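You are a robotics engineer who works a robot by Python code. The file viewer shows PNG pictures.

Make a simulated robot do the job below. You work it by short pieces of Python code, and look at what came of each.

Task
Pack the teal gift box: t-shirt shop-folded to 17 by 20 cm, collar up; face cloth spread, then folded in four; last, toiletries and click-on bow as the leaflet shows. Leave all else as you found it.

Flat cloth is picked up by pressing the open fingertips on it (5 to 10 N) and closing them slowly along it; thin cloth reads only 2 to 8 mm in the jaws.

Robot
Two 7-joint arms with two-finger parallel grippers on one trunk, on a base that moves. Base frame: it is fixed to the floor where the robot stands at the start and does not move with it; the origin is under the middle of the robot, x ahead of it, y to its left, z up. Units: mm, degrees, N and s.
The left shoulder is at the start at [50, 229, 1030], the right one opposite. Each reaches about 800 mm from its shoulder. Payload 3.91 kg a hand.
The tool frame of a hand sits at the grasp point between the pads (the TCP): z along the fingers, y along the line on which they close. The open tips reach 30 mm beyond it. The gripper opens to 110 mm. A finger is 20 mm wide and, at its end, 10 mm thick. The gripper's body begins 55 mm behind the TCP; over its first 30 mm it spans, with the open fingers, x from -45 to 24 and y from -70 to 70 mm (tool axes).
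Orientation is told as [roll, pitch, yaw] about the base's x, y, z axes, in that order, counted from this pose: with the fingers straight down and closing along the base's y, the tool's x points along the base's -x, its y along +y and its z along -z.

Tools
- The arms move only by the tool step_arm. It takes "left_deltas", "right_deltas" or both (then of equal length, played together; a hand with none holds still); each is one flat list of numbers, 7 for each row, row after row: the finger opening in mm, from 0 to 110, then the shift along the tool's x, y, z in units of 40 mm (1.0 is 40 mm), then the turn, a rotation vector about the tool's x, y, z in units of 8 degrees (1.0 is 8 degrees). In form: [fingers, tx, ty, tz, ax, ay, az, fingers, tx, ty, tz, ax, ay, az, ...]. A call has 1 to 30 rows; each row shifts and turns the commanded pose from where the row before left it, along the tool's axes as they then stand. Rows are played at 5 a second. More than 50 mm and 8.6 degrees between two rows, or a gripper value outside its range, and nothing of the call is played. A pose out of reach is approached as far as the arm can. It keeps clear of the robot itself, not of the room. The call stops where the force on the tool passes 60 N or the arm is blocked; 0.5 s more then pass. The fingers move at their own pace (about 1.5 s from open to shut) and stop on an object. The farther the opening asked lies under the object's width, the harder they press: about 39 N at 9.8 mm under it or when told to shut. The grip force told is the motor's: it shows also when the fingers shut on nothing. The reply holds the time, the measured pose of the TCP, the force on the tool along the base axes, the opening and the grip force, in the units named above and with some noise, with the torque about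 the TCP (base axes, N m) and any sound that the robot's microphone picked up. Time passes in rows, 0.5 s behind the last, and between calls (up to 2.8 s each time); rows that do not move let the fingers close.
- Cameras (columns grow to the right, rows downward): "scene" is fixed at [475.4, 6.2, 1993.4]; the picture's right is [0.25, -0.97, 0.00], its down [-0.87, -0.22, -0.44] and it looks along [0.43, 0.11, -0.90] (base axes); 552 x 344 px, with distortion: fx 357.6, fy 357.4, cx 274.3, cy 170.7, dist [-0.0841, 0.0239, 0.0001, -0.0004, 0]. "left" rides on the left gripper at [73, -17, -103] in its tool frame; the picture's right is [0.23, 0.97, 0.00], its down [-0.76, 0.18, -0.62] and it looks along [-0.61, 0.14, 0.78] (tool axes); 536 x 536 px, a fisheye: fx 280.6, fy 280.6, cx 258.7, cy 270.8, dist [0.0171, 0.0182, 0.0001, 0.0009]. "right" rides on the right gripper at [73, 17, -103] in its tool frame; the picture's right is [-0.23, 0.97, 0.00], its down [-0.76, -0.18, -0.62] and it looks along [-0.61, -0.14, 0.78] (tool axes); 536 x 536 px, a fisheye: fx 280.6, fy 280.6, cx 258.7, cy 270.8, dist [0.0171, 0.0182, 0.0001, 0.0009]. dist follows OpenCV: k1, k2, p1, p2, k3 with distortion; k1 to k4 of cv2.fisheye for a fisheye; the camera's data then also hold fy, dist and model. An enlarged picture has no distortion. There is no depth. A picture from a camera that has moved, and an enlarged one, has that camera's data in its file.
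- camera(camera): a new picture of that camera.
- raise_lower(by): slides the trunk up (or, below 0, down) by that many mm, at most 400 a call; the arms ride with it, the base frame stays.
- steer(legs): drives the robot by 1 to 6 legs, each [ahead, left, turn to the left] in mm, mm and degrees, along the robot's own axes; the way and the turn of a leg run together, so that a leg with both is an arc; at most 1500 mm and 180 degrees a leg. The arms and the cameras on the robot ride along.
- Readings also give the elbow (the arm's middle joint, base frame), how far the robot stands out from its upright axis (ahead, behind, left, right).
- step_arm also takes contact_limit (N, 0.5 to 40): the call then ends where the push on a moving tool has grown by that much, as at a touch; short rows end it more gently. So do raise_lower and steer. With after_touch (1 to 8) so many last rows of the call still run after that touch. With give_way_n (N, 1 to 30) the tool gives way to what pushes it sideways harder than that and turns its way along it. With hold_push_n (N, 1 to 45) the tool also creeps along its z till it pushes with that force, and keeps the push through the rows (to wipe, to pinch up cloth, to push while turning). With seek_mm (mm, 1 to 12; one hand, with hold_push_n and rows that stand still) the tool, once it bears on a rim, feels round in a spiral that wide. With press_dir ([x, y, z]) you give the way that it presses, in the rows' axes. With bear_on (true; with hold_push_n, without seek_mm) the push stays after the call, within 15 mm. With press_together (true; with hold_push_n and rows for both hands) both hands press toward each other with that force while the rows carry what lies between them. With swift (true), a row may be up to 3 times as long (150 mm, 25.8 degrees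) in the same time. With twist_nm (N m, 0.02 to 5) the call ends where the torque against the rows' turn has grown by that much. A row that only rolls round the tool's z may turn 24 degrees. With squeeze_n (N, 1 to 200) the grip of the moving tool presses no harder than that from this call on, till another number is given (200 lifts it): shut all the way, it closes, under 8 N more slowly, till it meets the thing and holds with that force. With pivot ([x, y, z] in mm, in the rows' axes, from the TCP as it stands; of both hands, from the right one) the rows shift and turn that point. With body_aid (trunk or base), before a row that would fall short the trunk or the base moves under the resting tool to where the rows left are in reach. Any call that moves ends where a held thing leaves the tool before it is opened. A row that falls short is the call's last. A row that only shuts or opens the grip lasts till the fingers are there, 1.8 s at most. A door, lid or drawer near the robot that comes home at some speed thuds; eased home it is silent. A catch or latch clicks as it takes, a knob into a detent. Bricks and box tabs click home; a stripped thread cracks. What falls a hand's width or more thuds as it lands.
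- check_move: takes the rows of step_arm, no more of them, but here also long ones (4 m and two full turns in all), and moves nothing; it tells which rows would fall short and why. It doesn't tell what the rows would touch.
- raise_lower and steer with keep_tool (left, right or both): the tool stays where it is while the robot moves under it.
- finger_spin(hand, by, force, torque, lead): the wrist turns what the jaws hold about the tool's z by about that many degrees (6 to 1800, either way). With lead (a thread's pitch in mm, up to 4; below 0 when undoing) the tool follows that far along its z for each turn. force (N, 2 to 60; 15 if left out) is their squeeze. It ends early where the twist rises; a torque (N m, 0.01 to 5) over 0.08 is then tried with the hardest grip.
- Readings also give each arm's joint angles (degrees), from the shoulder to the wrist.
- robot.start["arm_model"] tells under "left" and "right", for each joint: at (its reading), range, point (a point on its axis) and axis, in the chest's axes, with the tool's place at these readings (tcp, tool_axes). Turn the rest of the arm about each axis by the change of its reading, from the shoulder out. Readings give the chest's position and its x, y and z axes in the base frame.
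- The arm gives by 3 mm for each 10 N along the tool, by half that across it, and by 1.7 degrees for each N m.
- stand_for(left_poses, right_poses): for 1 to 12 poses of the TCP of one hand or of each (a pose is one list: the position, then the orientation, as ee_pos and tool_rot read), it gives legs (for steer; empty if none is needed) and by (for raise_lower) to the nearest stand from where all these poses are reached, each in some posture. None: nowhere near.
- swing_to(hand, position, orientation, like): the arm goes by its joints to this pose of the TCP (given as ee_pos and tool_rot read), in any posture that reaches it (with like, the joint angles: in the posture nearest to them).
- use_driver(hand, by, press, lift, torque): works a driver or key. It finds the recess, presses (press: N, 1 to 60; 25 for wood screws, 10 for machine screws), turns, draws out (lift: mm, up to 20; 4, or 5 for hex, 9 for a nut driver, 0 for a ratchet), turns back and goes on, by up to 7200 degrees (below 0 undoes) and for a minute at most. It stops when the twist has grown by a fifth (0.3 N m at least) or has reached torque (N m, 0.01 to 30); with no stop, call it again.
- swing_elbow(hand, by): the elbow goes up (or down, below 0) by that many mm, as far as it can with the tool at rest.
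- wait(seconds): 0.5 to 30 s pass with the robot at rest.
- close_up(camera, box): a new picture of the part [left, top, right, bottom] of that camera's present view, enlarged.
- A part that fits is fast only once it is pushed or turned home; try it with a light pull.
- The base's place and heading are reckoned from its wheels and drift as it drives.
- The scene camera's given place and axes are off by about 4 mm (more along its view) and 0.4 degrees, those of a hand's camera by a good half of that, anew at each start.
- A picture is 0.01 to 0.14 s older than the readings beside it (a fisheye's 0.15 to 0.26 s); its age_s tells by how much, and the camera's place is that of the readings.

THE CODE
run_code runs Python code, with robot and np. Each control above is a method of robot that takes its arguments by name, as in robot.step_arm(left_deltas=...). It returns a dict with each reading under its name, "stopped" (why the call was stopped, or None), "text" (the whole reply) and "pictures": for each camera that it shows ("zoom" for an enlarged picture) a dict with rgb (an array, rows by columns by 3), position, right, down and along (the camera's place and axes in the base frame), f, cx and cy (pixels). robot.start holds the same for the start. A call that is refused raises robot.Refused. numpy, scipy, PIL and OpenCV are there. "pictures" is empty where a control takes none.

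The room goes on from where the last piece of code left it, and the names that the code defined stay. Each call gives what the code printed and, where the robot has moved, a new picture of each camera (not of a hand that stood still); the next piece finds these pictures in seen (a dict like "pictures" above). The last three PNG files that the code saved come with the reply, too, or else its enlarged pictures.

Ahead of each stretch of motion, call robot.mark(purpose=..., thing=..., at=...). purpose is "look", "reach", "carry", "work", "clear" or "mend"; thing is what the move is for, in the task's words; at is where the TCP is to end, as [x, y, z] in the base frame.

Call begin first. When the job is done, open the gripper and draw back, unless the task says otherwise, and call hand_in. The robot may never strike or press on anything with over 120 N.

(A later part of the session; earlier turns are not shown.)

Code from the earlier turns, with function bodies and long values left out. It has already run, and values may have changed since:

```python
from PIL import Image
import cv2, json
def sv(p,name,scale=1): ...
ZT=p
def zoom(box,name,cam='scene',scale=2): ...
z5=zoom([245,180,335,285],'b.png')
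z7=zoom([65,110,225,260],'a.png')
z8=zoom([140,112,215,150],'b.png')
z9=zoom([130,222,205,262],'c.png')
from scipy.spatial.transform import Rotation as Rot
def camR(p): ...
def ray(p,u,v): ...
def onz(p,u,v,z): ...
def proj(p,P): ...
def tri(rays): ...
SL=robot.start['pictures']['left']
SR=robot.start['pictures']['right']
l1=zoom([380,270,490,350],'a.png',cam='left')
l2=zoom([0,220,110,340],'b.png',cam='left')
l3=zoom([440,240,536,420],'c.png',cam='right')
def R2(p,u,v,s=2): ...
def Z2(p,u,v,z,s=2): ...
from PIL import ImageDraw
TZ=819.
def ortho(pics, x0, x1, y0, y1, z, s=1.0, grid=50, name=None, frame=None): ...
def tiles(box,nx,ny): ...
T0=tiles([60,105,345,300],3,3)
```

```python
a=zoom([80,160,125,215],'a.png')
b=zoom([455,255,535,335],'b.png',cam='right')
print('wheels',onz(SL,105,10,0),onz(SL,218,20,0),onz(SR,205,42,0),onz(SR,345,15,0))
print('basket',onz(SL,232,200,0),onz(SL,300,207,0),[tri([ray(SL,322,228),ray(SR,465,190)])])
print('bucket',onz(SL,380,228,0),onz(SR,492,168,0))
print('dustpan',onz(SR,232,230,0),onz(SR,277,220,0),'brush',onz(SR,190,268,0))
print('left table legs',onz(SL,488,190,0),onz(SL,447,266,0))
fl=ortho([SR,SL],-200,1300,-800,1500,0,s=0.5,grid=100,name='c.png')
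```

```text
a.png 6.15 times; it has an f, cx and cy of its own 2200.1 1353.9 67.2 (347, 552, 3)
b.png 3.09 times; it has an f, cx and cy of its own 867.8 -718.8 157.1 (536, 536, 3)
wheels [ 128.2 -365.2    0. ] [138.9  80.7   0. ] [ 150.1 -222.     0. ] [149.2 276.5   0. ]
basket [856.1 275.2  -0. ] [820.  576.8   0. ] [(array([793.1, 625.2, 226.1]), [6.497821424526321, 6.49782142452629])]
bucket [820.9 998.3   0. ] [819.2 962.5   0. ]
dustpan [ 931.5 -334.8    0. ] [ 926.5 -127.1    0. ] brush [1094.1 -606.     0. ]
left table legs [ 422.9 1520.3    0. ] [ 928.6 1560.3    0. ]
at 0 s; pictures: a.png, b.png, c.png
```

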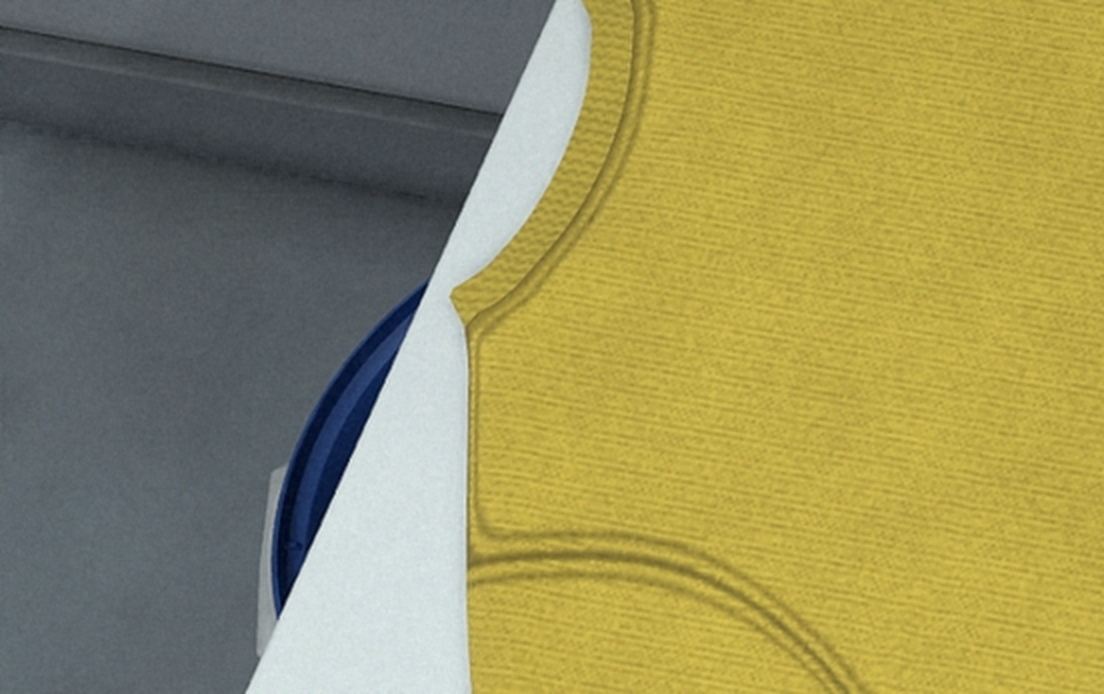

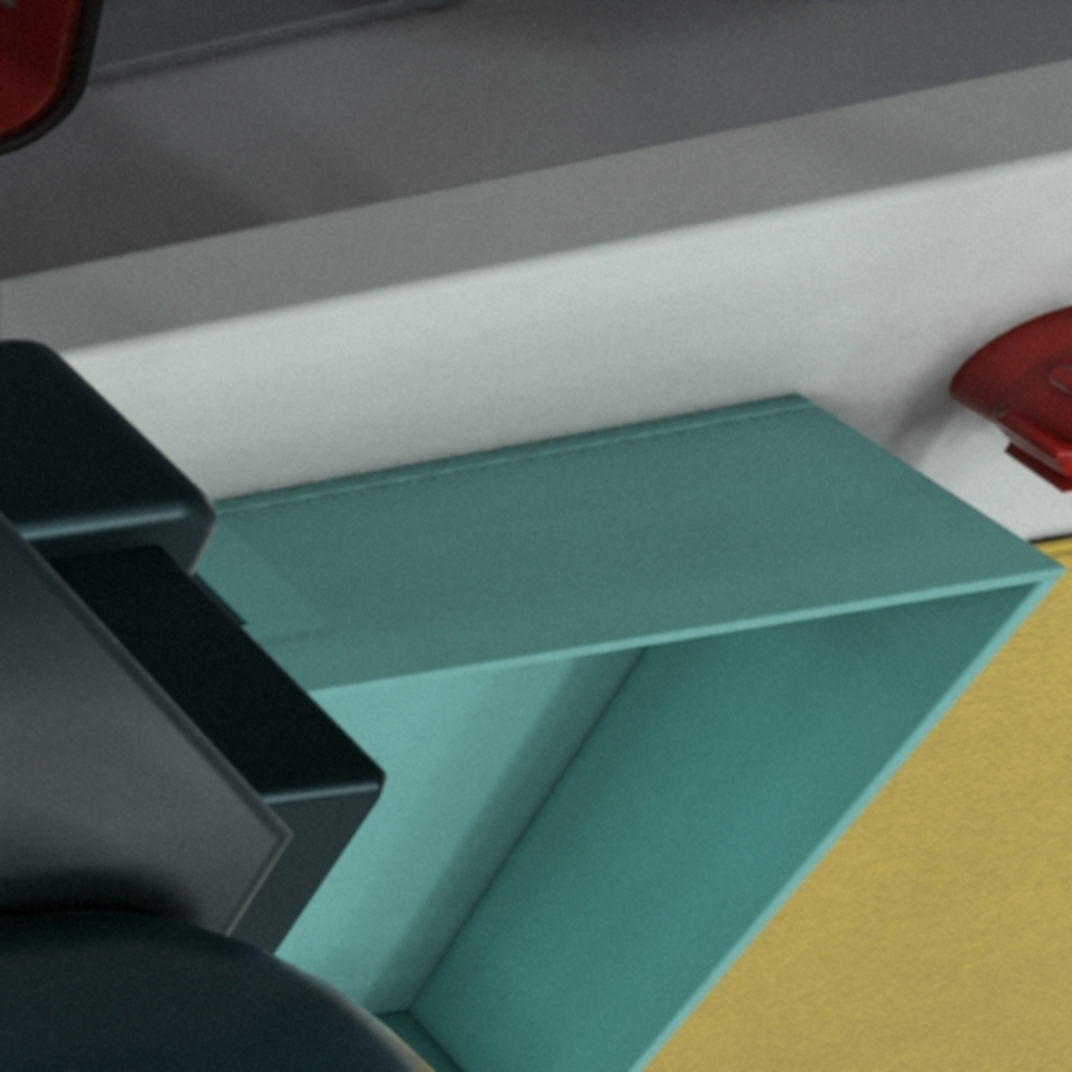

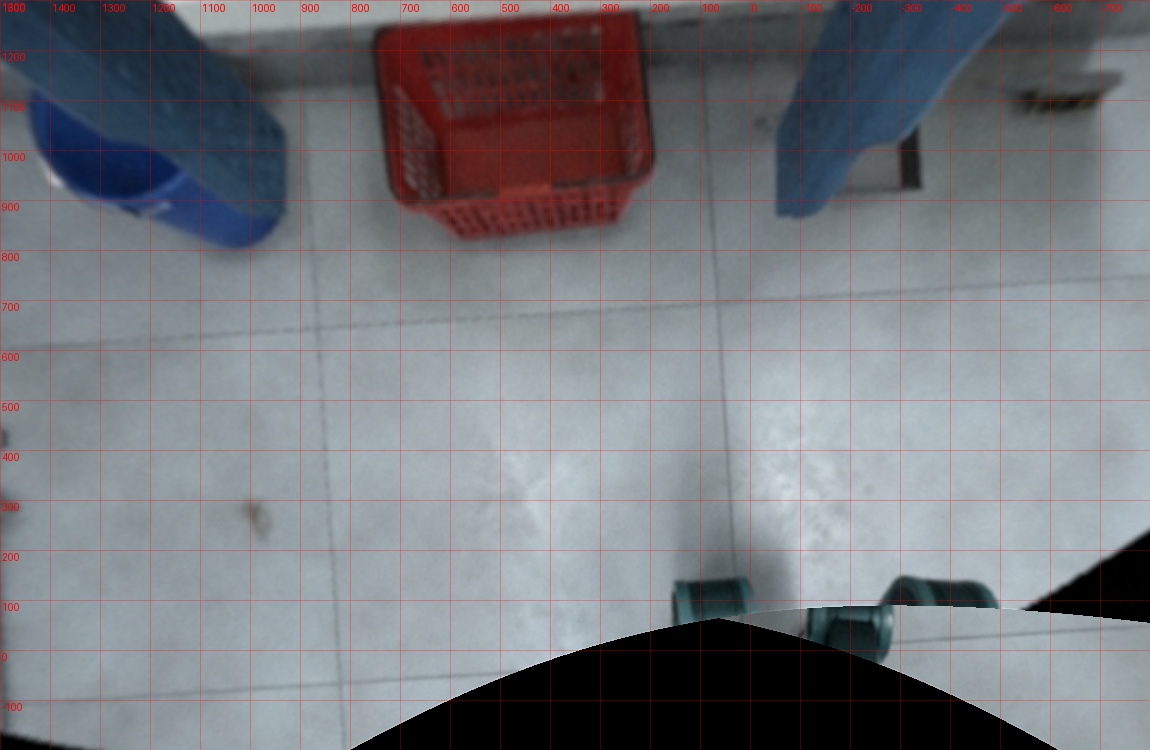

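```python
print(tri([ray(SL,102,12),ray(SR,208,41)]),tri([ray(SL,219,20),ray(SR,343,15)]))
def Rrpy(rpy):
    return Rot.from_euler('xyz',rpy,degrees=True).as_matrix()@np.diag([-1.,1,-1])
def rpyR(R): return Rot.from_matrix(R@np.diag([-1.,1,-1])).as_euler('xyz',degrees=True)
for yaw in (0,90,-90):
  for name,L,Rr in [('far',[[1085,660,850,0,0,3.7+yaw]],[[1030,410,850,0,0,3.7-yaw]]),('near',[[680,630,850,0,0,3.7+yaw]],[[760,390,850,0,0,3.7-yaw]]),
                  ('all',[[1085,660,850,0,0,3.7+yaw],[680,630,850,0,0,3.7+yaw]],[[1030,410,850,0,0,3.7-yaw],[760,390,850,0,0,3.7-yaw]])]:
    try:
        r=robot.stand_for(left_poses=L,right_poses=Rr); print(yaw,name,r['text'])
    except Exception as e: print(yaw,name,e)
```

```text
(array([ 207.4, -160.7,  376.2]), [5.647981105899878, 5.64798110589995]) (array([210.3, 150. , 391.1]), [4.453636618215986, 4.453636618215999])
0 far legs: None
by: None
0 near legs: [[300.0, 375.0, 0.0]]
by: 0.0
0 all legs: None
by: None
90 far legs: None
by: None
90 near legs: [[300.0, 375.0, 0.0]]
by: 0.0
90 all legs: None
by: None
-90 far legs: None
by: None
-90 near legs: [[300.0, 375.0, 0.0]]
by: 0.0
-90 all legs: None
by: None
at 0 s; pictures: scene
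```

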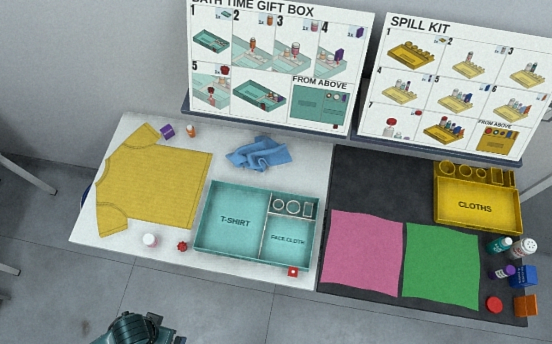

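```python
from scipy.optimize import least_squares
AM=robot.start['arm_model']
def rodr(a,t):
    K=np.array([[0,-a[2],a[1]],[a[2],0,-a[0]],[-a[1],a[0],0]]); return np.eye(3)+np.sin(t)*K+(1-np.cos(t))*K@K
AMN={h:{k:np.array(v,float) for k,v in AM[h].items()} for h in AM}
for h in AMN: AMN[h]['axis']/=np.linalg.norm(AMN[h]['axis'],axis=1)[:,None]
def fk(h,q,full=False):
    m=AMN[h]; R=np.eye(3); t=np.zeros(3); pts=[]; axs=[]
    for i in range(7):
        pts.append(R@m['point'][i]+t); axs.append(R@m['axis'][i])
        Ri=rodr(m['axis'][i],np.radians(q[i]-m['at'][i])); ti=m['point'][i]-Ri@m['point'][i]
        t=R@ti+t; R=R@Ri
    p=R@m['tcp']+t; T=R@m['tool_axes'].T
    return (p,T,np.array(pts),np.array(axs)) if full else (p,T)
def ik(h,p,T,q0=None,w=0.02,margin=2):
    m=AMN[h]; q0=m['at'] if q0 is None else np.array(q0,float)
    lo=m['range'][:,0]+margin; hi=m['range'][:,1]-margin
    def f(q):
        a,B=fk(h,q); return np.r_[a-p,200*Rot.from_matrix(B@T.T).as_rotvec(),w*(q-q0)]
    def J(q):
        a,B,pts,axs=fk(h,q,True)
        return np.r_[np.cross(axs,a-pts).T*np.pi/180,200*axs.T*np.pi/180,w*np.eye(7)]
    s=least_squares(f,np.clip(q0,lo+.01,hi-.01),jac=J,bounds=(lo,hi),max_nfev=60)
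    e=f(s.x); return s.x,np.linalg.norm(e[:3]),np.degrees(np.linalg.norm(e[3:6])/200)
print(fk('left',AMN['left']['at']))
for h in ('left','right'):
    m=AMN[h]; print(np.linalg.norm(m['point'][3]-m['point'][1]),np.linalg.norm(m['point'][5]-m['point'][3]))
for pitch in (0,-20,-35):
  for dz in (-130,-180,-260):
    row=[]
    for x in range(200,801,50):
        q,e,ea=ik('left',np.array([x,150,dz]),Rrpy([0,pitch,0])); row.append('%d:%.0f'%(x,e+ea*3))
    print(pitch,dz,row)
print(Rrpy([0,-20,0])[:,2])
for x in (800,850,900,950,1000,1030,1060):
    r=robot.stand_for(left_poses=[[x,300,850,0,0,0]]); print(x,r['text'].replace('\n',' '))
```

```text
(array([407. , 290.8,   2.2]), array([[-1.,  0.,  0.],
       [ 0.,  1., -0.],
       [-0., -0., -1.]]))
310.60325175374453 300.6134561193161
310.6545670032874 300.6497796440236
0 -130 ['200:56', '250:13', '300:0', '350:0', '400:0', '450:0', '500:0', '550:0', '600:0', '650:0', '700:44', '750:92', '800:140']
0 -180 ['200:64', '250:20', '300:0', '350:0', '400:0', '450:0', '500:0', '550:0', '600:0', '650:0', '700:42', '750:89', '800:138']
0 -260 ['200:52', '250:10', '300:0', '350:0', '400:0', '450:0', '500:0', '550:0', '600:0', '650:0', '700:45', '750:94', '800:143']
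-20 -130 ['200:107', '250:70', '300:28', '350:0', '400:0', '450:0', '500:0', '550:0', '600:0', '650:0', '700:0', '750:30', '800:79']
-20 -180 ['200:116', '250:77', '300:34', '350:0', '400:0', '450:0', '500:0', '550:0', '600:0', '650:0', '700:0', '750:28', '800:79']
-20 -260 ['200:99', '250:63', '300:21', '350:0', '400:0', '450:0', '500:0', '550:0', '600:0', '650:0', '700:0', '750:34', '800:86']
-35 -130 ['200:138', '250:109', '300:71', '350:28', '400:0', '450:0', '500:0', '550:0', '600:0', '650:0', '700:0', '750:0', '800:37']
-35 -180 ['200:140', '250:113', '300:74', '350:30', '400:0', '450:0', '500:0', '550:0', '600:0', '650:0', '700:0', '750:0', '800:37']
-35 -260 ['200:106', '250:87', '300:50', '350:6', '400:0', '450:0', '500:0', '550:0', '600:0', '650:0', '700:0', '750:0', '800:47']
[ 0.3  0.  -0.9]
800 legs: [[300.0, 0.0, 0.0]] by: 0.0
850 legs: [[375.0, 0.0, 0.0]] by: 0.0
900 legs: [[375.0, 0.0, 0.0]] by: 0.0
950 legs: [[450.0, 0.0, 0.0]] by: 0.0
1000 legs: [[450.0, 0.0, 0.0], [0.0, 0.0, -15.0]] by: 0.0
1030 legs: [[450.0, 0.0, 0.0], [0.0, 0.0, -15.0]] by: 0.0
1060 legs: [[450.0, 75.0, 0.0], [0.0, 0.0, -15.0]] by: 0.0
at 0 s; pictures: scene
```

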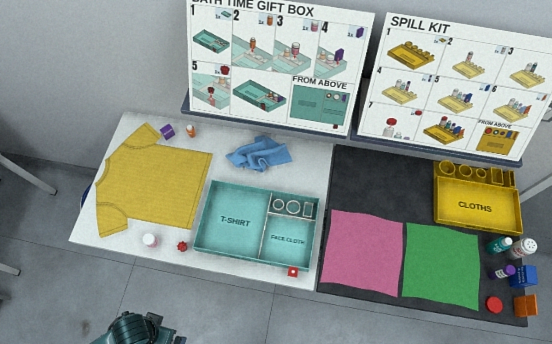

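```python
ANG=3.65
def T2B(u,v,ang=None):
    a=np.radians(ANG if ang is None else ang); return u*np.cos(a)-v*np.sin(a), u*np.sin(a)+v*np.cos(a)
def B2T(x,y,ang=None):
    a=np.radians(ANG if ang is None else ang); return x*np.cos(a)+y*np.sin(a), -x*np.sin(a)+y*np.cos(a)
o=ortho(T0,620,1220,-140,760,TZ+1,s=1.6,name='a.png',frame=T2B)
def ymask(o):
    h=cv2.cvtColor(o,cv2.COLOR_RGB2HSV); return ((h[...,0]>18)&(h[...,0]<35)&(h[...,1]>110)).astype(np.uint8)
m=ymask(o); cs,_=cv2.findContours(m,cv2.RETR_EXTERNAL,cv2.CHAIN_APPROX_NONE); c=max(cs,key=cv2.contourArea)
ap=cv2.approxPolyDP(c,4,True)[:,0]
print([(round(1220-(p[1]+.5)/1.6,1),round(760-(p[0]+.5)/1.6,1)) for p in ap])
for x in (1080,1100,1120,1150):
    r=robot.stand_for(left_poses=[[x,100,850,0,0,0]],right_poses=[[x,-200,850,0,0,0]]); print(x,r['text'].replace('\n',' '))
for y in (150,300,450,600):
    r=robot.stand_for(left_poses=[[1060,y+130,850,0,0,0]],right_poses=[[1060,y-130,850,0,0,0]]); print('y',y,r['text'].replace('\n',' '))
for h,yaw,sg in (('left',-90,1),('right',90,-1)):
  for dz in (-180,-260,-330):
    for y in (80,150,220):
        row=[]
        for x in (200,230,260,290,320,600,630,650,670):
            q,e,ea=ik(h,np.array([x,sg*y,dz]),Rrpy([0,0,yaw])); row.append('%d:%.0f'%(x,e+ea*3))
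        print(h,dz,y,row)
```

```text
[(np.float64(1152.2), np.float64(622.8)), (np.float64(1082.2), np.float64(664.7)), (np.float64(984.7), np.float64(705.3)), (np.float64(966.6), np.float64(719.1)), (np.float64(949.1), np.float64(709.7)), (np.float64(926.6), np.float64(704.7)), (np.float64(894.7), np.float64(705.9)), (np.float64(865.9), np.float64(719.1)), (np.float64(850.3), np.float64(706.6)), (np.float64(762.8), np.float64(669.1)), (np.float64(685.9), np.float64(625.3)), (np.float64(679.1), np.float64(615.3)), (np.float64(729.7), np.float64(536.6)), (np.float64(765.3), np.float64(549.7)), (np.float64(766.6), np.float64(321.6)), (np.float64(1066.6), np.float64(322.2)), (np.float64(1067.8), np.float64(550.9)), (np.float64(1070.3), np.float64(552.8)), (np.float64(1105.9), np.float64(539.1)), (np.float64(1154.7), np.float64(617.2))]
1080 legs: None by: None
1100 legs: None by: None
1120 legs: None by: None
1150 legs: None by: None
y 150 legs: [[450.0, 150.0, 0.0]] by: 0.0
y 300 legs: [[450.0, 300.0, 0.0]] by: 0.0
y 450 legs: [[450.0, 450.0, 0.0]] by: 0.0
y 600 legs: [[450.0, 600.0, 0.0]] by: 0.0
left -180 80 ['200:24', '230:3', '260:0', '290:0', '320:0', '600:0', '630:0', '650:7', '670:25']
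left -180 150 ['200:64', '230:38', '260:12', '290:0', '320:0', '600:0', '630:0', '650:0', '670:13']
left -180 220 ['200:83', '230:54', '260:25', '290:0', '320:0', '600:0', '630:0', '650:0', '670:8']
left -260 80 ['200:14', '230:0', '260:0', '290:0', '320:0', '600:0', '630:0', '650:10', '670:29']
left -260 150 ['200:52', '230:27', '260:2', '290:0', '320:0', '600:0', '630:0', '650:0', '670:17']
left -260 220 ['200:69', '230:42', '260:15', '290:0', '320:0', '600:0', '630:0', '650:0', '670:12']
left -330 80 ['200:0', '230:0', '260:0', '290:0', '320:0', '600:0', '630:4', '650:22', '670:40']
left -330 150 ['200:18', '230:0', '260:0', '290:0', '320:0', '600:0', '630:0', '650:10', '670:28']
left -330 220 ['200:33', '230:9', '260:0', '290:0', '320:0', '600:0', '630:0', '650:5', '670:24']
right -180 80 ['200:24', '230:3', '260:0', '290:0', '320:18', '600:146', '630:158', '650:166', '670:175']
right -180 150 ['200:64', '230:38', '260:20', '290:29', '320:45', '600:152', '630:163', '650:170', '670:178']
right -180 220 ['200:96', '230:78', '260:69', '290:72', '320:75', '600:164', '630:173', '650:180', '670:187']
right -260 80 ['200:14', '230:0', '260:0', '290:0', '320:8', '600:130', '630:143', '650:152', '670:162']
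right -260 150 ['200:52', '230:27', '260:2', '290:7', '320:20', '600:135', '630:147', '650:155', '670:164']
right -260 220 ['200:80', '230:59', '260:43', '290:39', '320:49', '600:145', '630:156', '650:163', '670:170']
right -330 80 ['200:0', '230:0', '260:0', '290:0', '320:0', '600:121', '630:135', '650:145', '670:155']
right -330 150 ['200:18', '230:0', '260:0', '290:0', '320:6', '600:124', '630:138', '650:147', '670:156']
right -330 220 ['200:34', '230:13', '260:15', '290:25', '320:35', '600:133', '630:144', '650:152', '670:160']
at 0 s; pictures: scene, a.png
```

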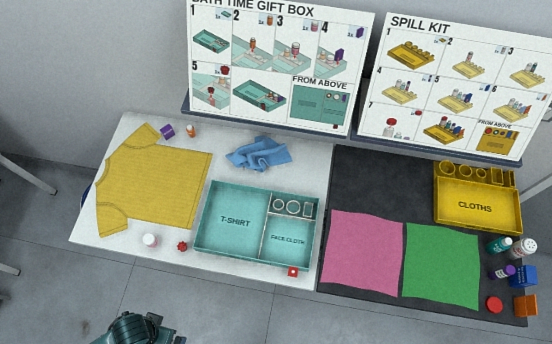

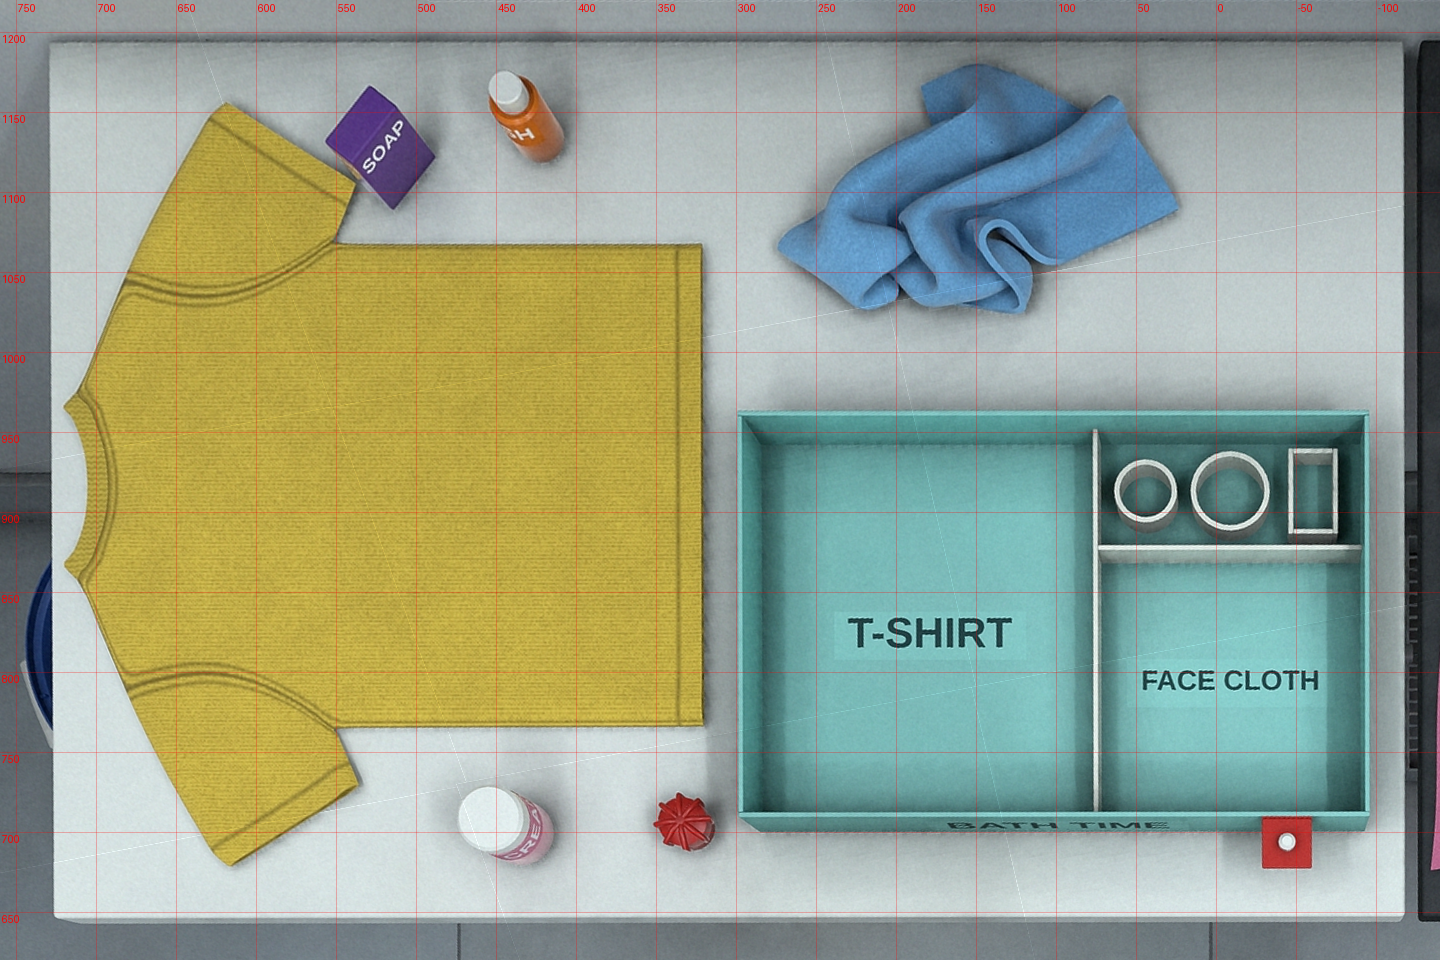

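```python
ST=dict(robot.start)
def upd(r):
    for k,v in r.items():
        if k not in('pictures',): ST[k]=v
    return r
def brief(r):
    s='t=%.1f stopped=%s'%(r.get('time_s',-1),r.get('stopped'))
    for h in('left','right'):
        if h+'_ee_pos' in r:
            s+='\n %s pos %s rot %s F %s w %s gf %s elbow %s q %s'%(h,r[h+'_ee_pos'],r[h+'_tool_rot'],r.get(h+'_ft_force'),r.get(h+'_gripper_width'),r.get(h+'_finger_force'),r.get(h+'_elbow'),r.get(h+'_joint angles'))
    print(s)
def leg_to(x,y,hd):
    x0,y0,h0=ST['robot x, y, heading']; dh=hd-h0; a=np.radians(h0+dh/2)
    d=np.array([x-x0,y-y0]); k=1 if abs(dh)<1e-3 else np.radians(dh/2)/np.sin(np.radians(dh/2))
    return [float(k*(d[0]*np.cos(a)+d[1]*np.sin(a))),float(k*(-d[0]*np.sin(a)+d[1]*np.cos(a))),float(dh)]
bx,by=T2B(415,475)
sx,sy=T2B(718,610)
robot.mark(purpose='reach',thing='t-shirt',at=[sx,sy,850])
r=upd(robot.raise_lower(by=90)); print(r['text'])
lg=leg_to(bx,by,ANG); print(lg)
r=upd(robot.steer(legs=[lg])); print(r['text'])
```

```text
time_s: 1.6
left_ee_pos: [407.2, 291.0, 1121.3]
left_tool_rot: [0.0, 0.0, -0.1]
left_ft_force: [0.4, -0.1, -0.1]
left_moment: [0.01, 0.04, -0.01]
left_gripper_width: 109.9
left_finger_force: 0.1
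left_joint angles: [107.9, 58.6, -76.7, 103.3, 107.0, -115.2, 49.5]
left_elbow: [218.0, 483.0, 1178.9]
right_ee_pos: [406.8, -82.8, 1081.3]
right_tool_rot: [-0.4, -0.1, 0.0]
right_ft_force: [-0.2, 0.1, 0.1]
right_moment: [-0.01, -0.03, 0.0]
right_gripper_width: 109.9
right_finger_force: 0.1
right_joint angles: [92.4, 24.9, -64.4, 102.1, -81.9, 115.8, -100.5]
right_elbow: [338.1, -343.0, 1140.1]
trunk travel left (down, up): [-340.0, 163.0]
robot x, y, heading: [2.4, -1.2, -0.2]
stands out: [460.0, 300.0, 550.0, 410.0]
chest position: [0.0, -0.0, 1119.5]
chest axes: [[1.0, 0.0, -0.0001], [0.0, 1.0, 0.0], [0.0001, 0.0, 1.0]]
[396.5217494313194, 490.0362004533548, 3.85]
time_s: 6.5
left_ee_pos: [755.3, 822.1, 1122.2]
left_tool_rot: [0.0, 0.0, 4.5]
left_ft_force: [0.3, 0.2, 0.5]
left_moment: [-0.03, 0.05, -0.01]
left_gripper_width: 109.9
left_finger_force: 0.0
left_joint angles: [107.9, 58.5, -76.6, 103.2, 107.0, -115.2, 49.5]
left_elbow: [551.9, 999.1, 1179.0]
right_ee_pos: [785.0, 449.7, 1081.7]
right_tool_rot: [-0.4, -0.1, 4.6]
right_ft_force: [-0.2, -0.1, 0.0]
right_moment: [0.01, -0.02, 0.0]
right_gripper_width: 109.9
right_finger_force: 0.0
right_joint angles: [92.4, 24.8, -64.4, 102.1, -81.9, 115.9, -100.5]
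right_elbow: [738.0, 185.0, 1140.1]
trunk travel left (down, up): [-340.0, 163.0]
robot x, y, heading: [372.2, 502.2, 4.6]
stands out: [460.0, 300.0, 550.0, 410.0]
chest position: [372.8, 499.8, 1119.4]
chest axes: [[0.9968, 0.0802, 0.0002], [-0.0802, 0.9968, 0.0002], [-0.0002, -0.0003, 1.0]]
at 7 s; pictures: scene, right, left
```

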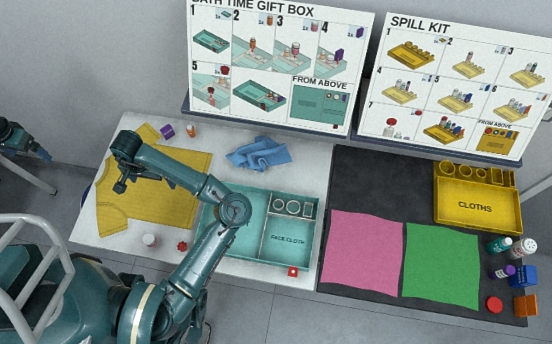

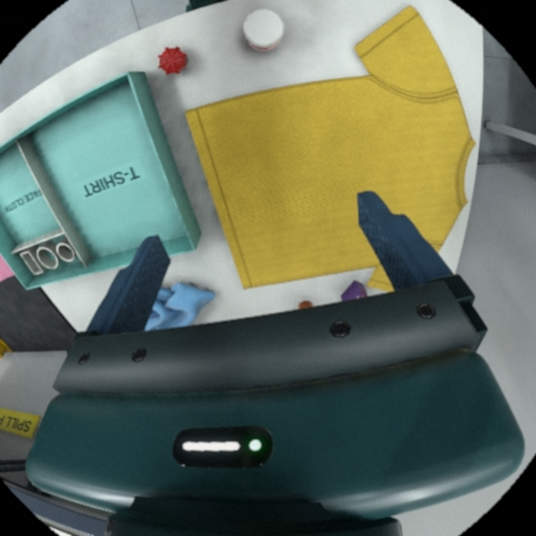

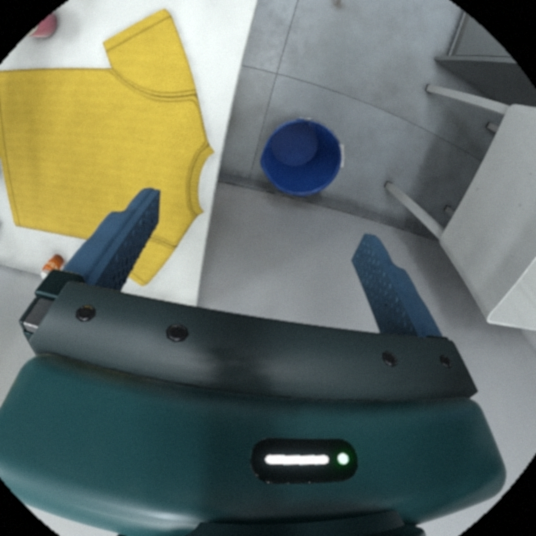

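```python
L1=seen['left']; R1=seen['right']
oL=ortho(L1,620,1220,200,760,TZ+1,s=1.6,name='a.png',frame=T2B)
oR=ortho(R1,620,1220,-140,760,TZ+1,s=1.6,name='b.png',frame=T2B)
zz=zoom([0,200,220,344],'c.png')
```

```text
c.png 2.25 times; it has an f, cx and cy of its own 803.0 663.2 -66.0 (347, 552, 3)
at 7 s; pictures: a.png, b.png, c.png
```

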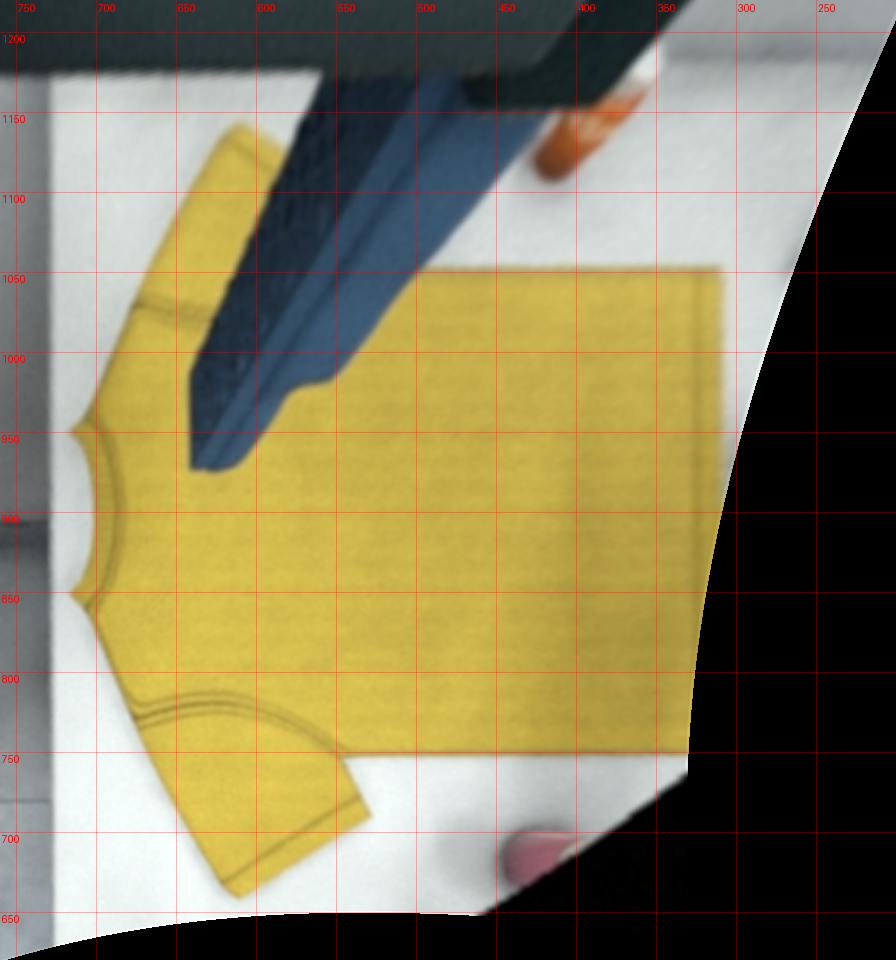

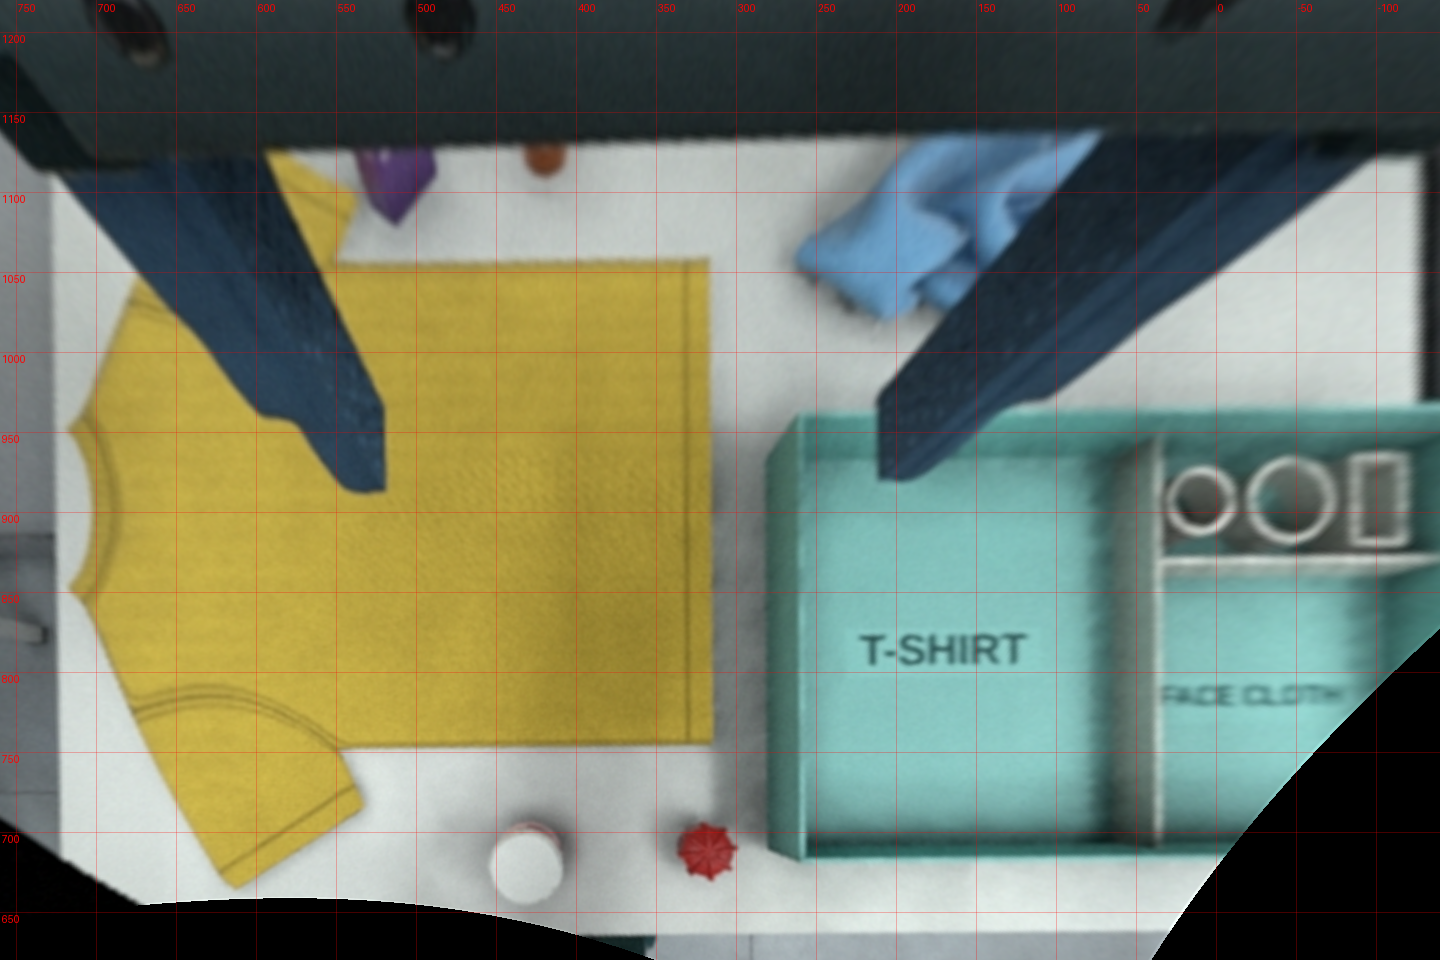

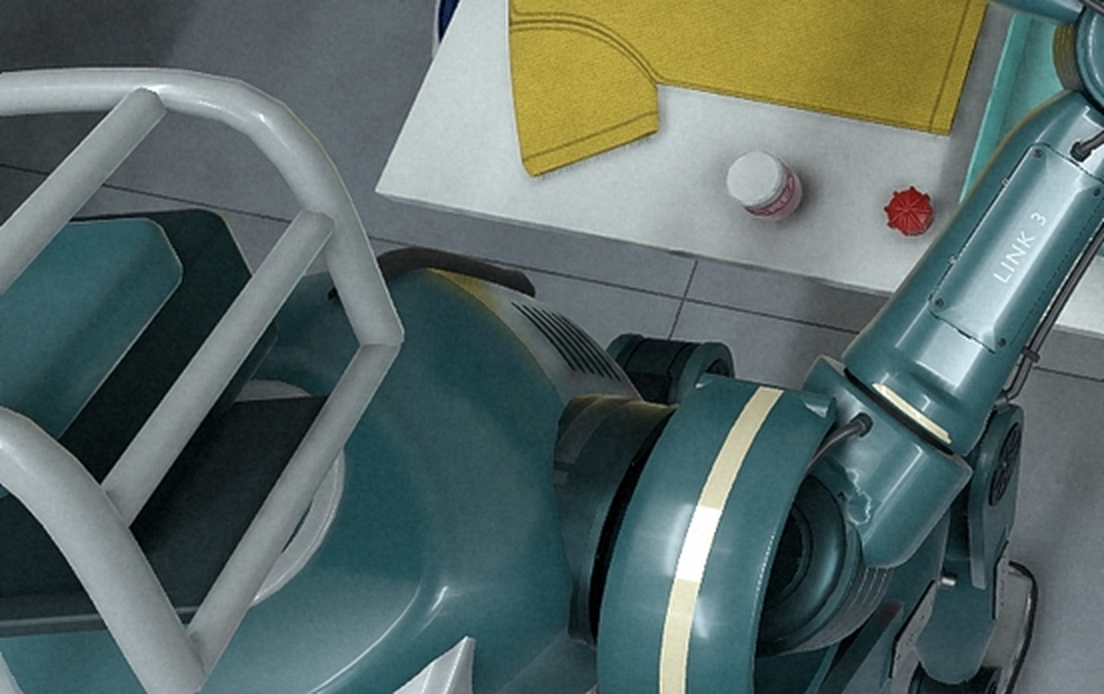

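```python
from scipy.spatial.transform import Slerp, RotationSpline
from scipy.interpolate import CubicSpline, PchipInterpolator
def Wp(u,v,z): x,y=T2B(u,v); return np.array([x,y,z],float)
def pW(P): u,v=B2T(P[0],P[1]); return np.array([u,v,P[2]])
RzA=Rot.from_euler('z',ANG,degrees=True).as_matrix()
def RW(yaw=0,lean_u=0,lean_v=0):
    # lean_u>0: fingers point toward +u ; lean_v>0: fingers point toward +v
    L=Rot.from_rotvec(np.radians([lean_v,-lean_u,0])).as_matrix()
    return RzA@L@Rrpy([0,0,yaw])
def cur(h): return np.array(ST[h+'_ee_pos'],float),Rrpy(ST[h+'_tool_rot'])
GW={'left':110.,'right':110.}
def rows_of(h,poses,start=None):
    p0,R0=start if start is not None else cur(h); out=[]
    for p,R,w in poses:
        t=R0.T@(p-p0)/40; a=np.degrees(Rot.from_matrix(R0.T@R).as_rotvec())/8
        out+= [float(np.clip(w,0,110))]+[float(x) for x in t]+[float(x) for x in a]; p0,R0=p,R
    return out
def ease(n):
    s=np.arange(1,n+1)/n; return 0.35*s+0.65*(3*s**2-2*s**3)
def spline(h,vias,n,w0=None,start=None,ez=True,knots=None):
    # vias: list of (p,R,w); smooth path from the present pose
    p0,R0=start if start is not None else cur(h)
    P=[p0]+[v[0] for v in vias]; Rs=[R0]+[v[1] for v in vias]; Ws=[GW[h] if w0 is None else w0]+[v[2] for v in vias]
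    if knots is None:
        d=[max(np.linalg.norm(P[i+1]-P[i]),5*np.degrees(Rot.from_matrix(Rs[i].T@Rs[i+1]).magnitude()),1e-3) for i in range(len(vias))]
        k=np.r_[0,np.cumsum(d)]; k/=k[-1]
    else: k=np.array(knots,float)
    s=np.clip(ease(n) if ez else np.arange(1,n+1)/n,0,1)
    pp=PchipInterpolator(k,np.array(P))(s); rr=Slerp(k,Rot.from_matrix(np.array(Rs)))(s).as_matrix(); ww=np.interp(s,k,Ws)
    return list(zip(pp,rr,ww))
def maxstep(rows):
    a=np.array(rows).reshape(-1,7); return np.linalg.norm(a[:,1:4],axis=1).max()*40,np.linalg.norm(a[:,4:7],axis=1).max()*8
def show(r=None):
    r=r or ST
    print('t=%.1f stopped=%s'%(ST['time_s'],r.get('stopped')))
    for h in('left','right'):
        p,R=cur(h); Rl=RzA.T@R
        print(' ',h,'W',pW(p),'rpyW',rpyR(Rl),'F',ST[h+'_ft_force'],'w',ST[h+'_gripper_width'],'gf',ST[h+'_finger_force'],'elbW',pW(np.array(ST[h+'_elbow'])),'q',np.round(ST[h+'_joint angles']))
    ex=[l for l in r.get('text','').split('\n') if not any(l.startswith(k) for k in('time_s','left_','right_','trunk travel','robot x','stands out','chest '))]
    if ex: print('  >>',' | '.join(ex))
def go(L=None,R=None,check=False,starts={},**kw):
    a={}
    if L is not None: a['left_deltas']=rows_of('left',L,starts.get('left'))
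    if R is not None: a['right_deltas']=rows_of('right',R,starts.get('right'))
    if check:
        print({k:np.round(maxstep(v),1) for k,v in a.items()}); r=robot.check_move(**a); print(r['text']); return r
    r=upd(robot.step_arm(**a,**kw))
    if L is not None: GW['left']=L[-1][2]
    if R is not None: GW['right']=R[-1][2]
    show(r); return r
L=spline('left',[(Wp(701,606,905),RW(-90),36)],16)
R=spline('right',[(Wp(777,331,905),RW(-90),32)],16)
go(L,R,check=True)
```

```text
{'left_deltas': array([24.2,  7.5]), 'right_deltas': array([15.9,  7.5])}
every row is in reach
at 7 s; pictures: scene
```

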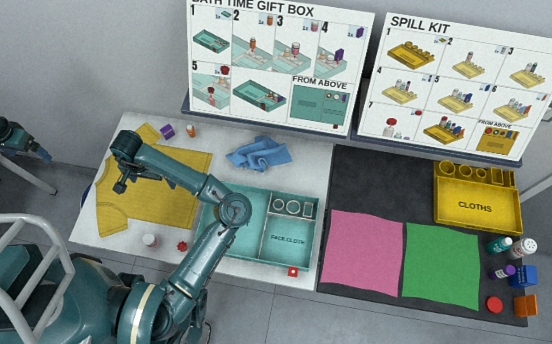

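```python
robot.mark(purpose='reach',thing='t-shirt (near sleeve and hem corner)',at=list(Wp(701,606,852)))
r=go(L,R)
```

```text
t=10.5 stopped=None
  left W [701.5 606.7 904.8] rpyW [  0.2  -0.2 -89.9] F [-0.2, 0.7, -0.6] w 35.6 gf 0.1 elbW [ 686.1  907.1 1114. ] q [ 89.  43. -95. 135.  86. -86.   1.]
  right W [777.1 331.  905.2] rpyW [  0.1  -0.2 -90.1] F [-0.4, 0.5, -0.3] w 31.7 gf 0.1 elbW [ 692.1   44.  1110.1] q [ 88.  46. -92. 122. -94.  88. -12.]
  >> left joints allow a turn about the tool's z of: [170.0, -170.0] | right joints allow a turn about the tool's z of: [180.0, -160.0]
at 11 s; pictures: scene, right, left
```

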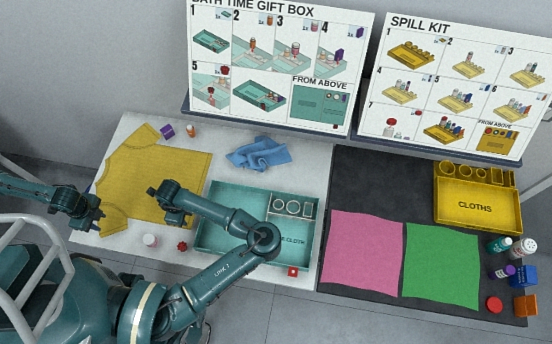

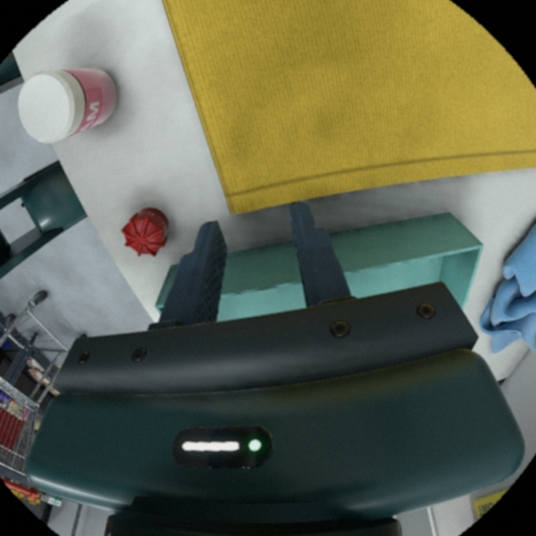

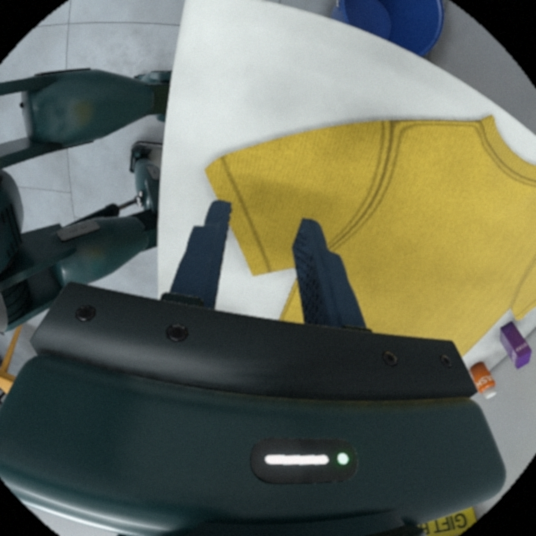

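```python
L2=seen['left']; R2p=seen['right']
def oW(pics,u0,u1,v0,v1,z,s,name,grid=20,marks=None):
    raw=ortho(pics,u0,u1,v0,v1,z,s=s,grid=grid,name=name,frame=T2B)
    if marks:
        im=Image.open(name); d=ImageDraw.Draw(im)
        for poly in marks:
            pts=[((v1-q[1])*s,(u1-q[0])*s) for q in poly]; d.line(pts+[pts[0]],fill=(0,0,255),width=1)
        im.save(name)
    return raw
def tips(p,R,w):
    out=[]
    for sg in(-1,1):
        out.append([p+R@np.array([x,sg*y,30]) for x,y in((-10,w/2),(10,w/2),(10,w/2+10),(-10,w/2+10))])
    return out
def tipsW(h):
    p,R=cur(h); return [[pW(q) for q in t] for t in tips(p,R,ST[h+'_gripper_width'])]
oW(L2,620,840,520,740,822,3,'a.png',marks=tipsW('left'))
oW(R2p,660,880,260,480,822,3,'b.png',marks=tipsW('right'))
ims=[]
for h in('left','right'):
    z=robot.close_up(camera=h,box=[180,170,350,300])['pictures']['zoom']; im=Image.fromarray(z['rgb']).resize((804,804),Image.LANCZOS); d=ImageDraw.Draw(im)
    p,R=cur(h)
    for t in tips(p,R,ST[h+'_gripper_width']):
        uv=[tuple((proj(z,q)+.5)*1.5-.5) for q in t]; d.line(uv+[uv[0]],fill=(255,0,0))
    ims.append(np.array(im))
sv(np.hstack(ims),'c.png')
print('hem near',tri([ray(R1,186,112),ray(R2p,231,214)]), 'tip',tri([ray(L1,166,9),ray(L2,205,169)]))
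```

```text
hem near (array([733.9, 366.9, 828.8]), [0.9162499868403023, 0.9162499868403537]) tip (array([627.1, 673.6, 872.9]), [0.2967506778588612, 0.296750677858805])
at 11 s; pictures: a.png, b.png, c.png
```

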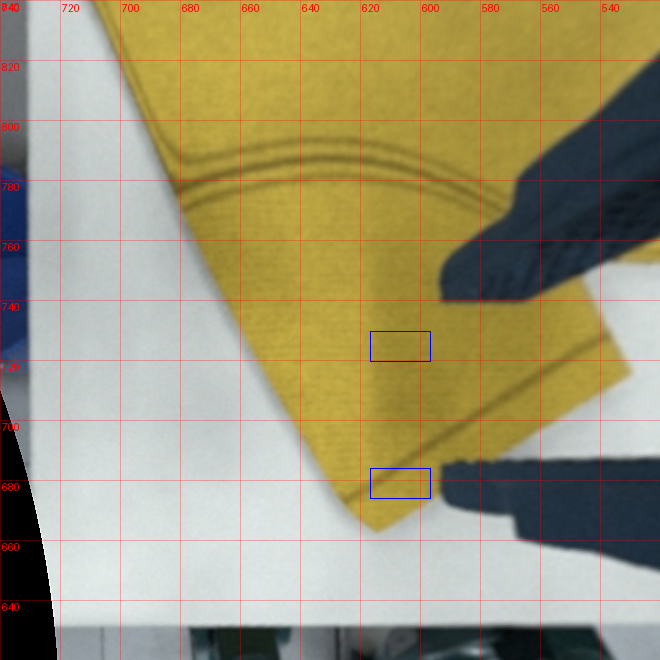

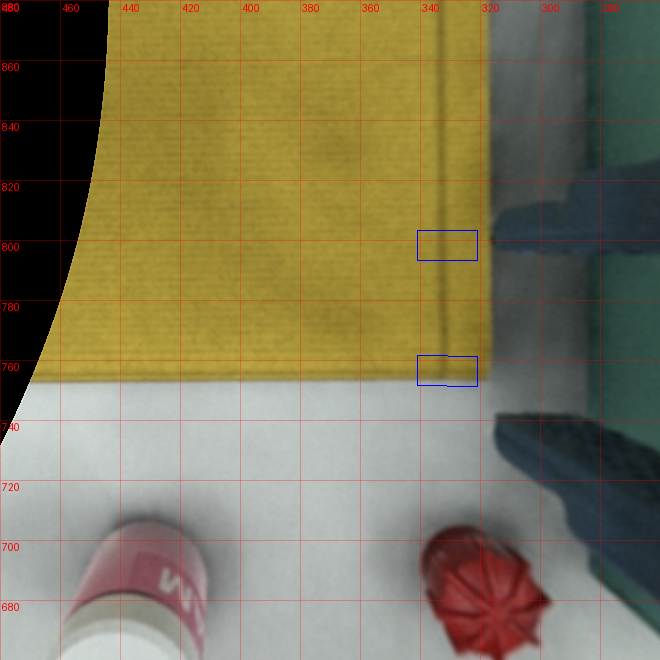

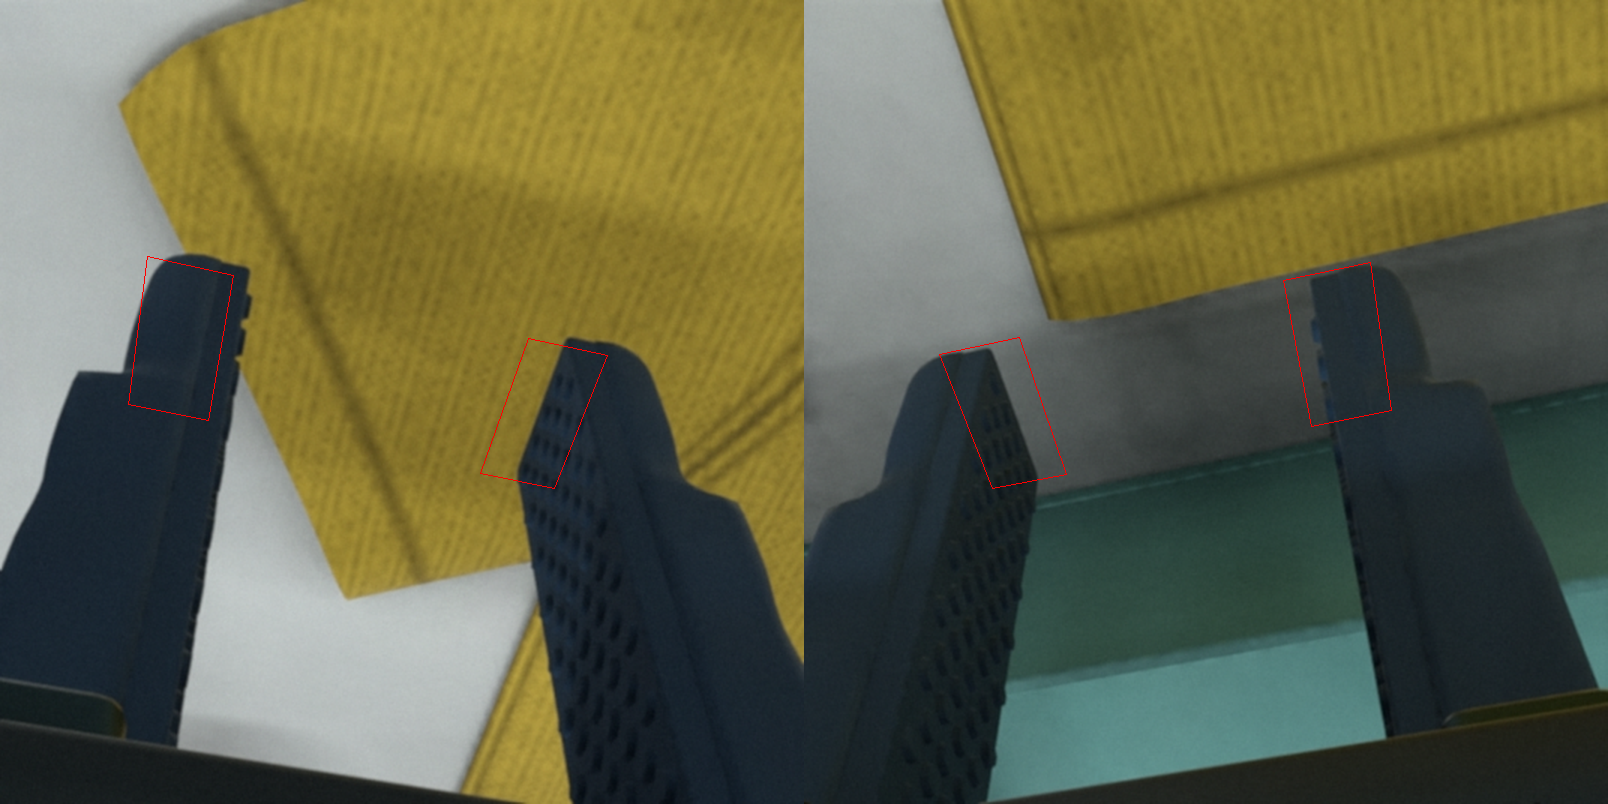

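```python
L=spline('left',[(Wp(700,607,860),RW(-90),34)],4)
R=spline('right',[(Wp(776,331,860),RW(-90),26)],4)
r=go(L,R)
def still(h,n,w=None):
    p,R=cur(h); return [(p,R,GW[h] if w is None else w)]*n
r=go(still('left',7),still('right',7),hold_push_n=7)
```

```text
t=12.0 stopped=None
  left W [699.6 606.8 860.3] rpyW [ -0.1   0.2 -90.2] F [-0.1, 0.4, -0.3] w 34.0 gf 0.1 elbW [ 686.9  903.8 1089.1] q [ 84.  42. -99. 134.  77. -84.   1.]
  right W [776.3 331.2 859.8] rpyW [ -0.1   0.2 -89.7] F [-0.3, -0.1, -0.8] w 25.7 gf 0.1 elbW [ 692.3   45.1 1091.9] q [ 84.  45. -97. 121. -99.  82. -13.]
  >> left joints allow a turn about the tool's z of: [170.0, -170.0] | right joints allow a turn about the tool's z of: [190.0, -160.0]
t=13.5 stopped=None
  left W [699.4 606.8 853.9] rpyW [  0.    0.2 -90.2] F [0.3, 1.0, 8.5] w 34.0 gf 0.3 elbW [ 686.9  904.1 1084.9] q [  83.   42. -100.  133.   76.  -83.    1.]
  right W [776.1 331.  853.2] rpyW [  0.2   0.2 -89.6] F [-1.7, -1.2, 7.3] w 25.4 gf 0.1 elbW [ 692.4   45.1 1089.1] q [  83.   45.  -98.  120. -100.   82.  -13.]
  >> left joints allow a turn about the tool's z of: [170.0, -180.0] | right joints allow a turn about the tool's z of: [190.0, -160.0]
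at 14 s; pictures: scene, right, left
```

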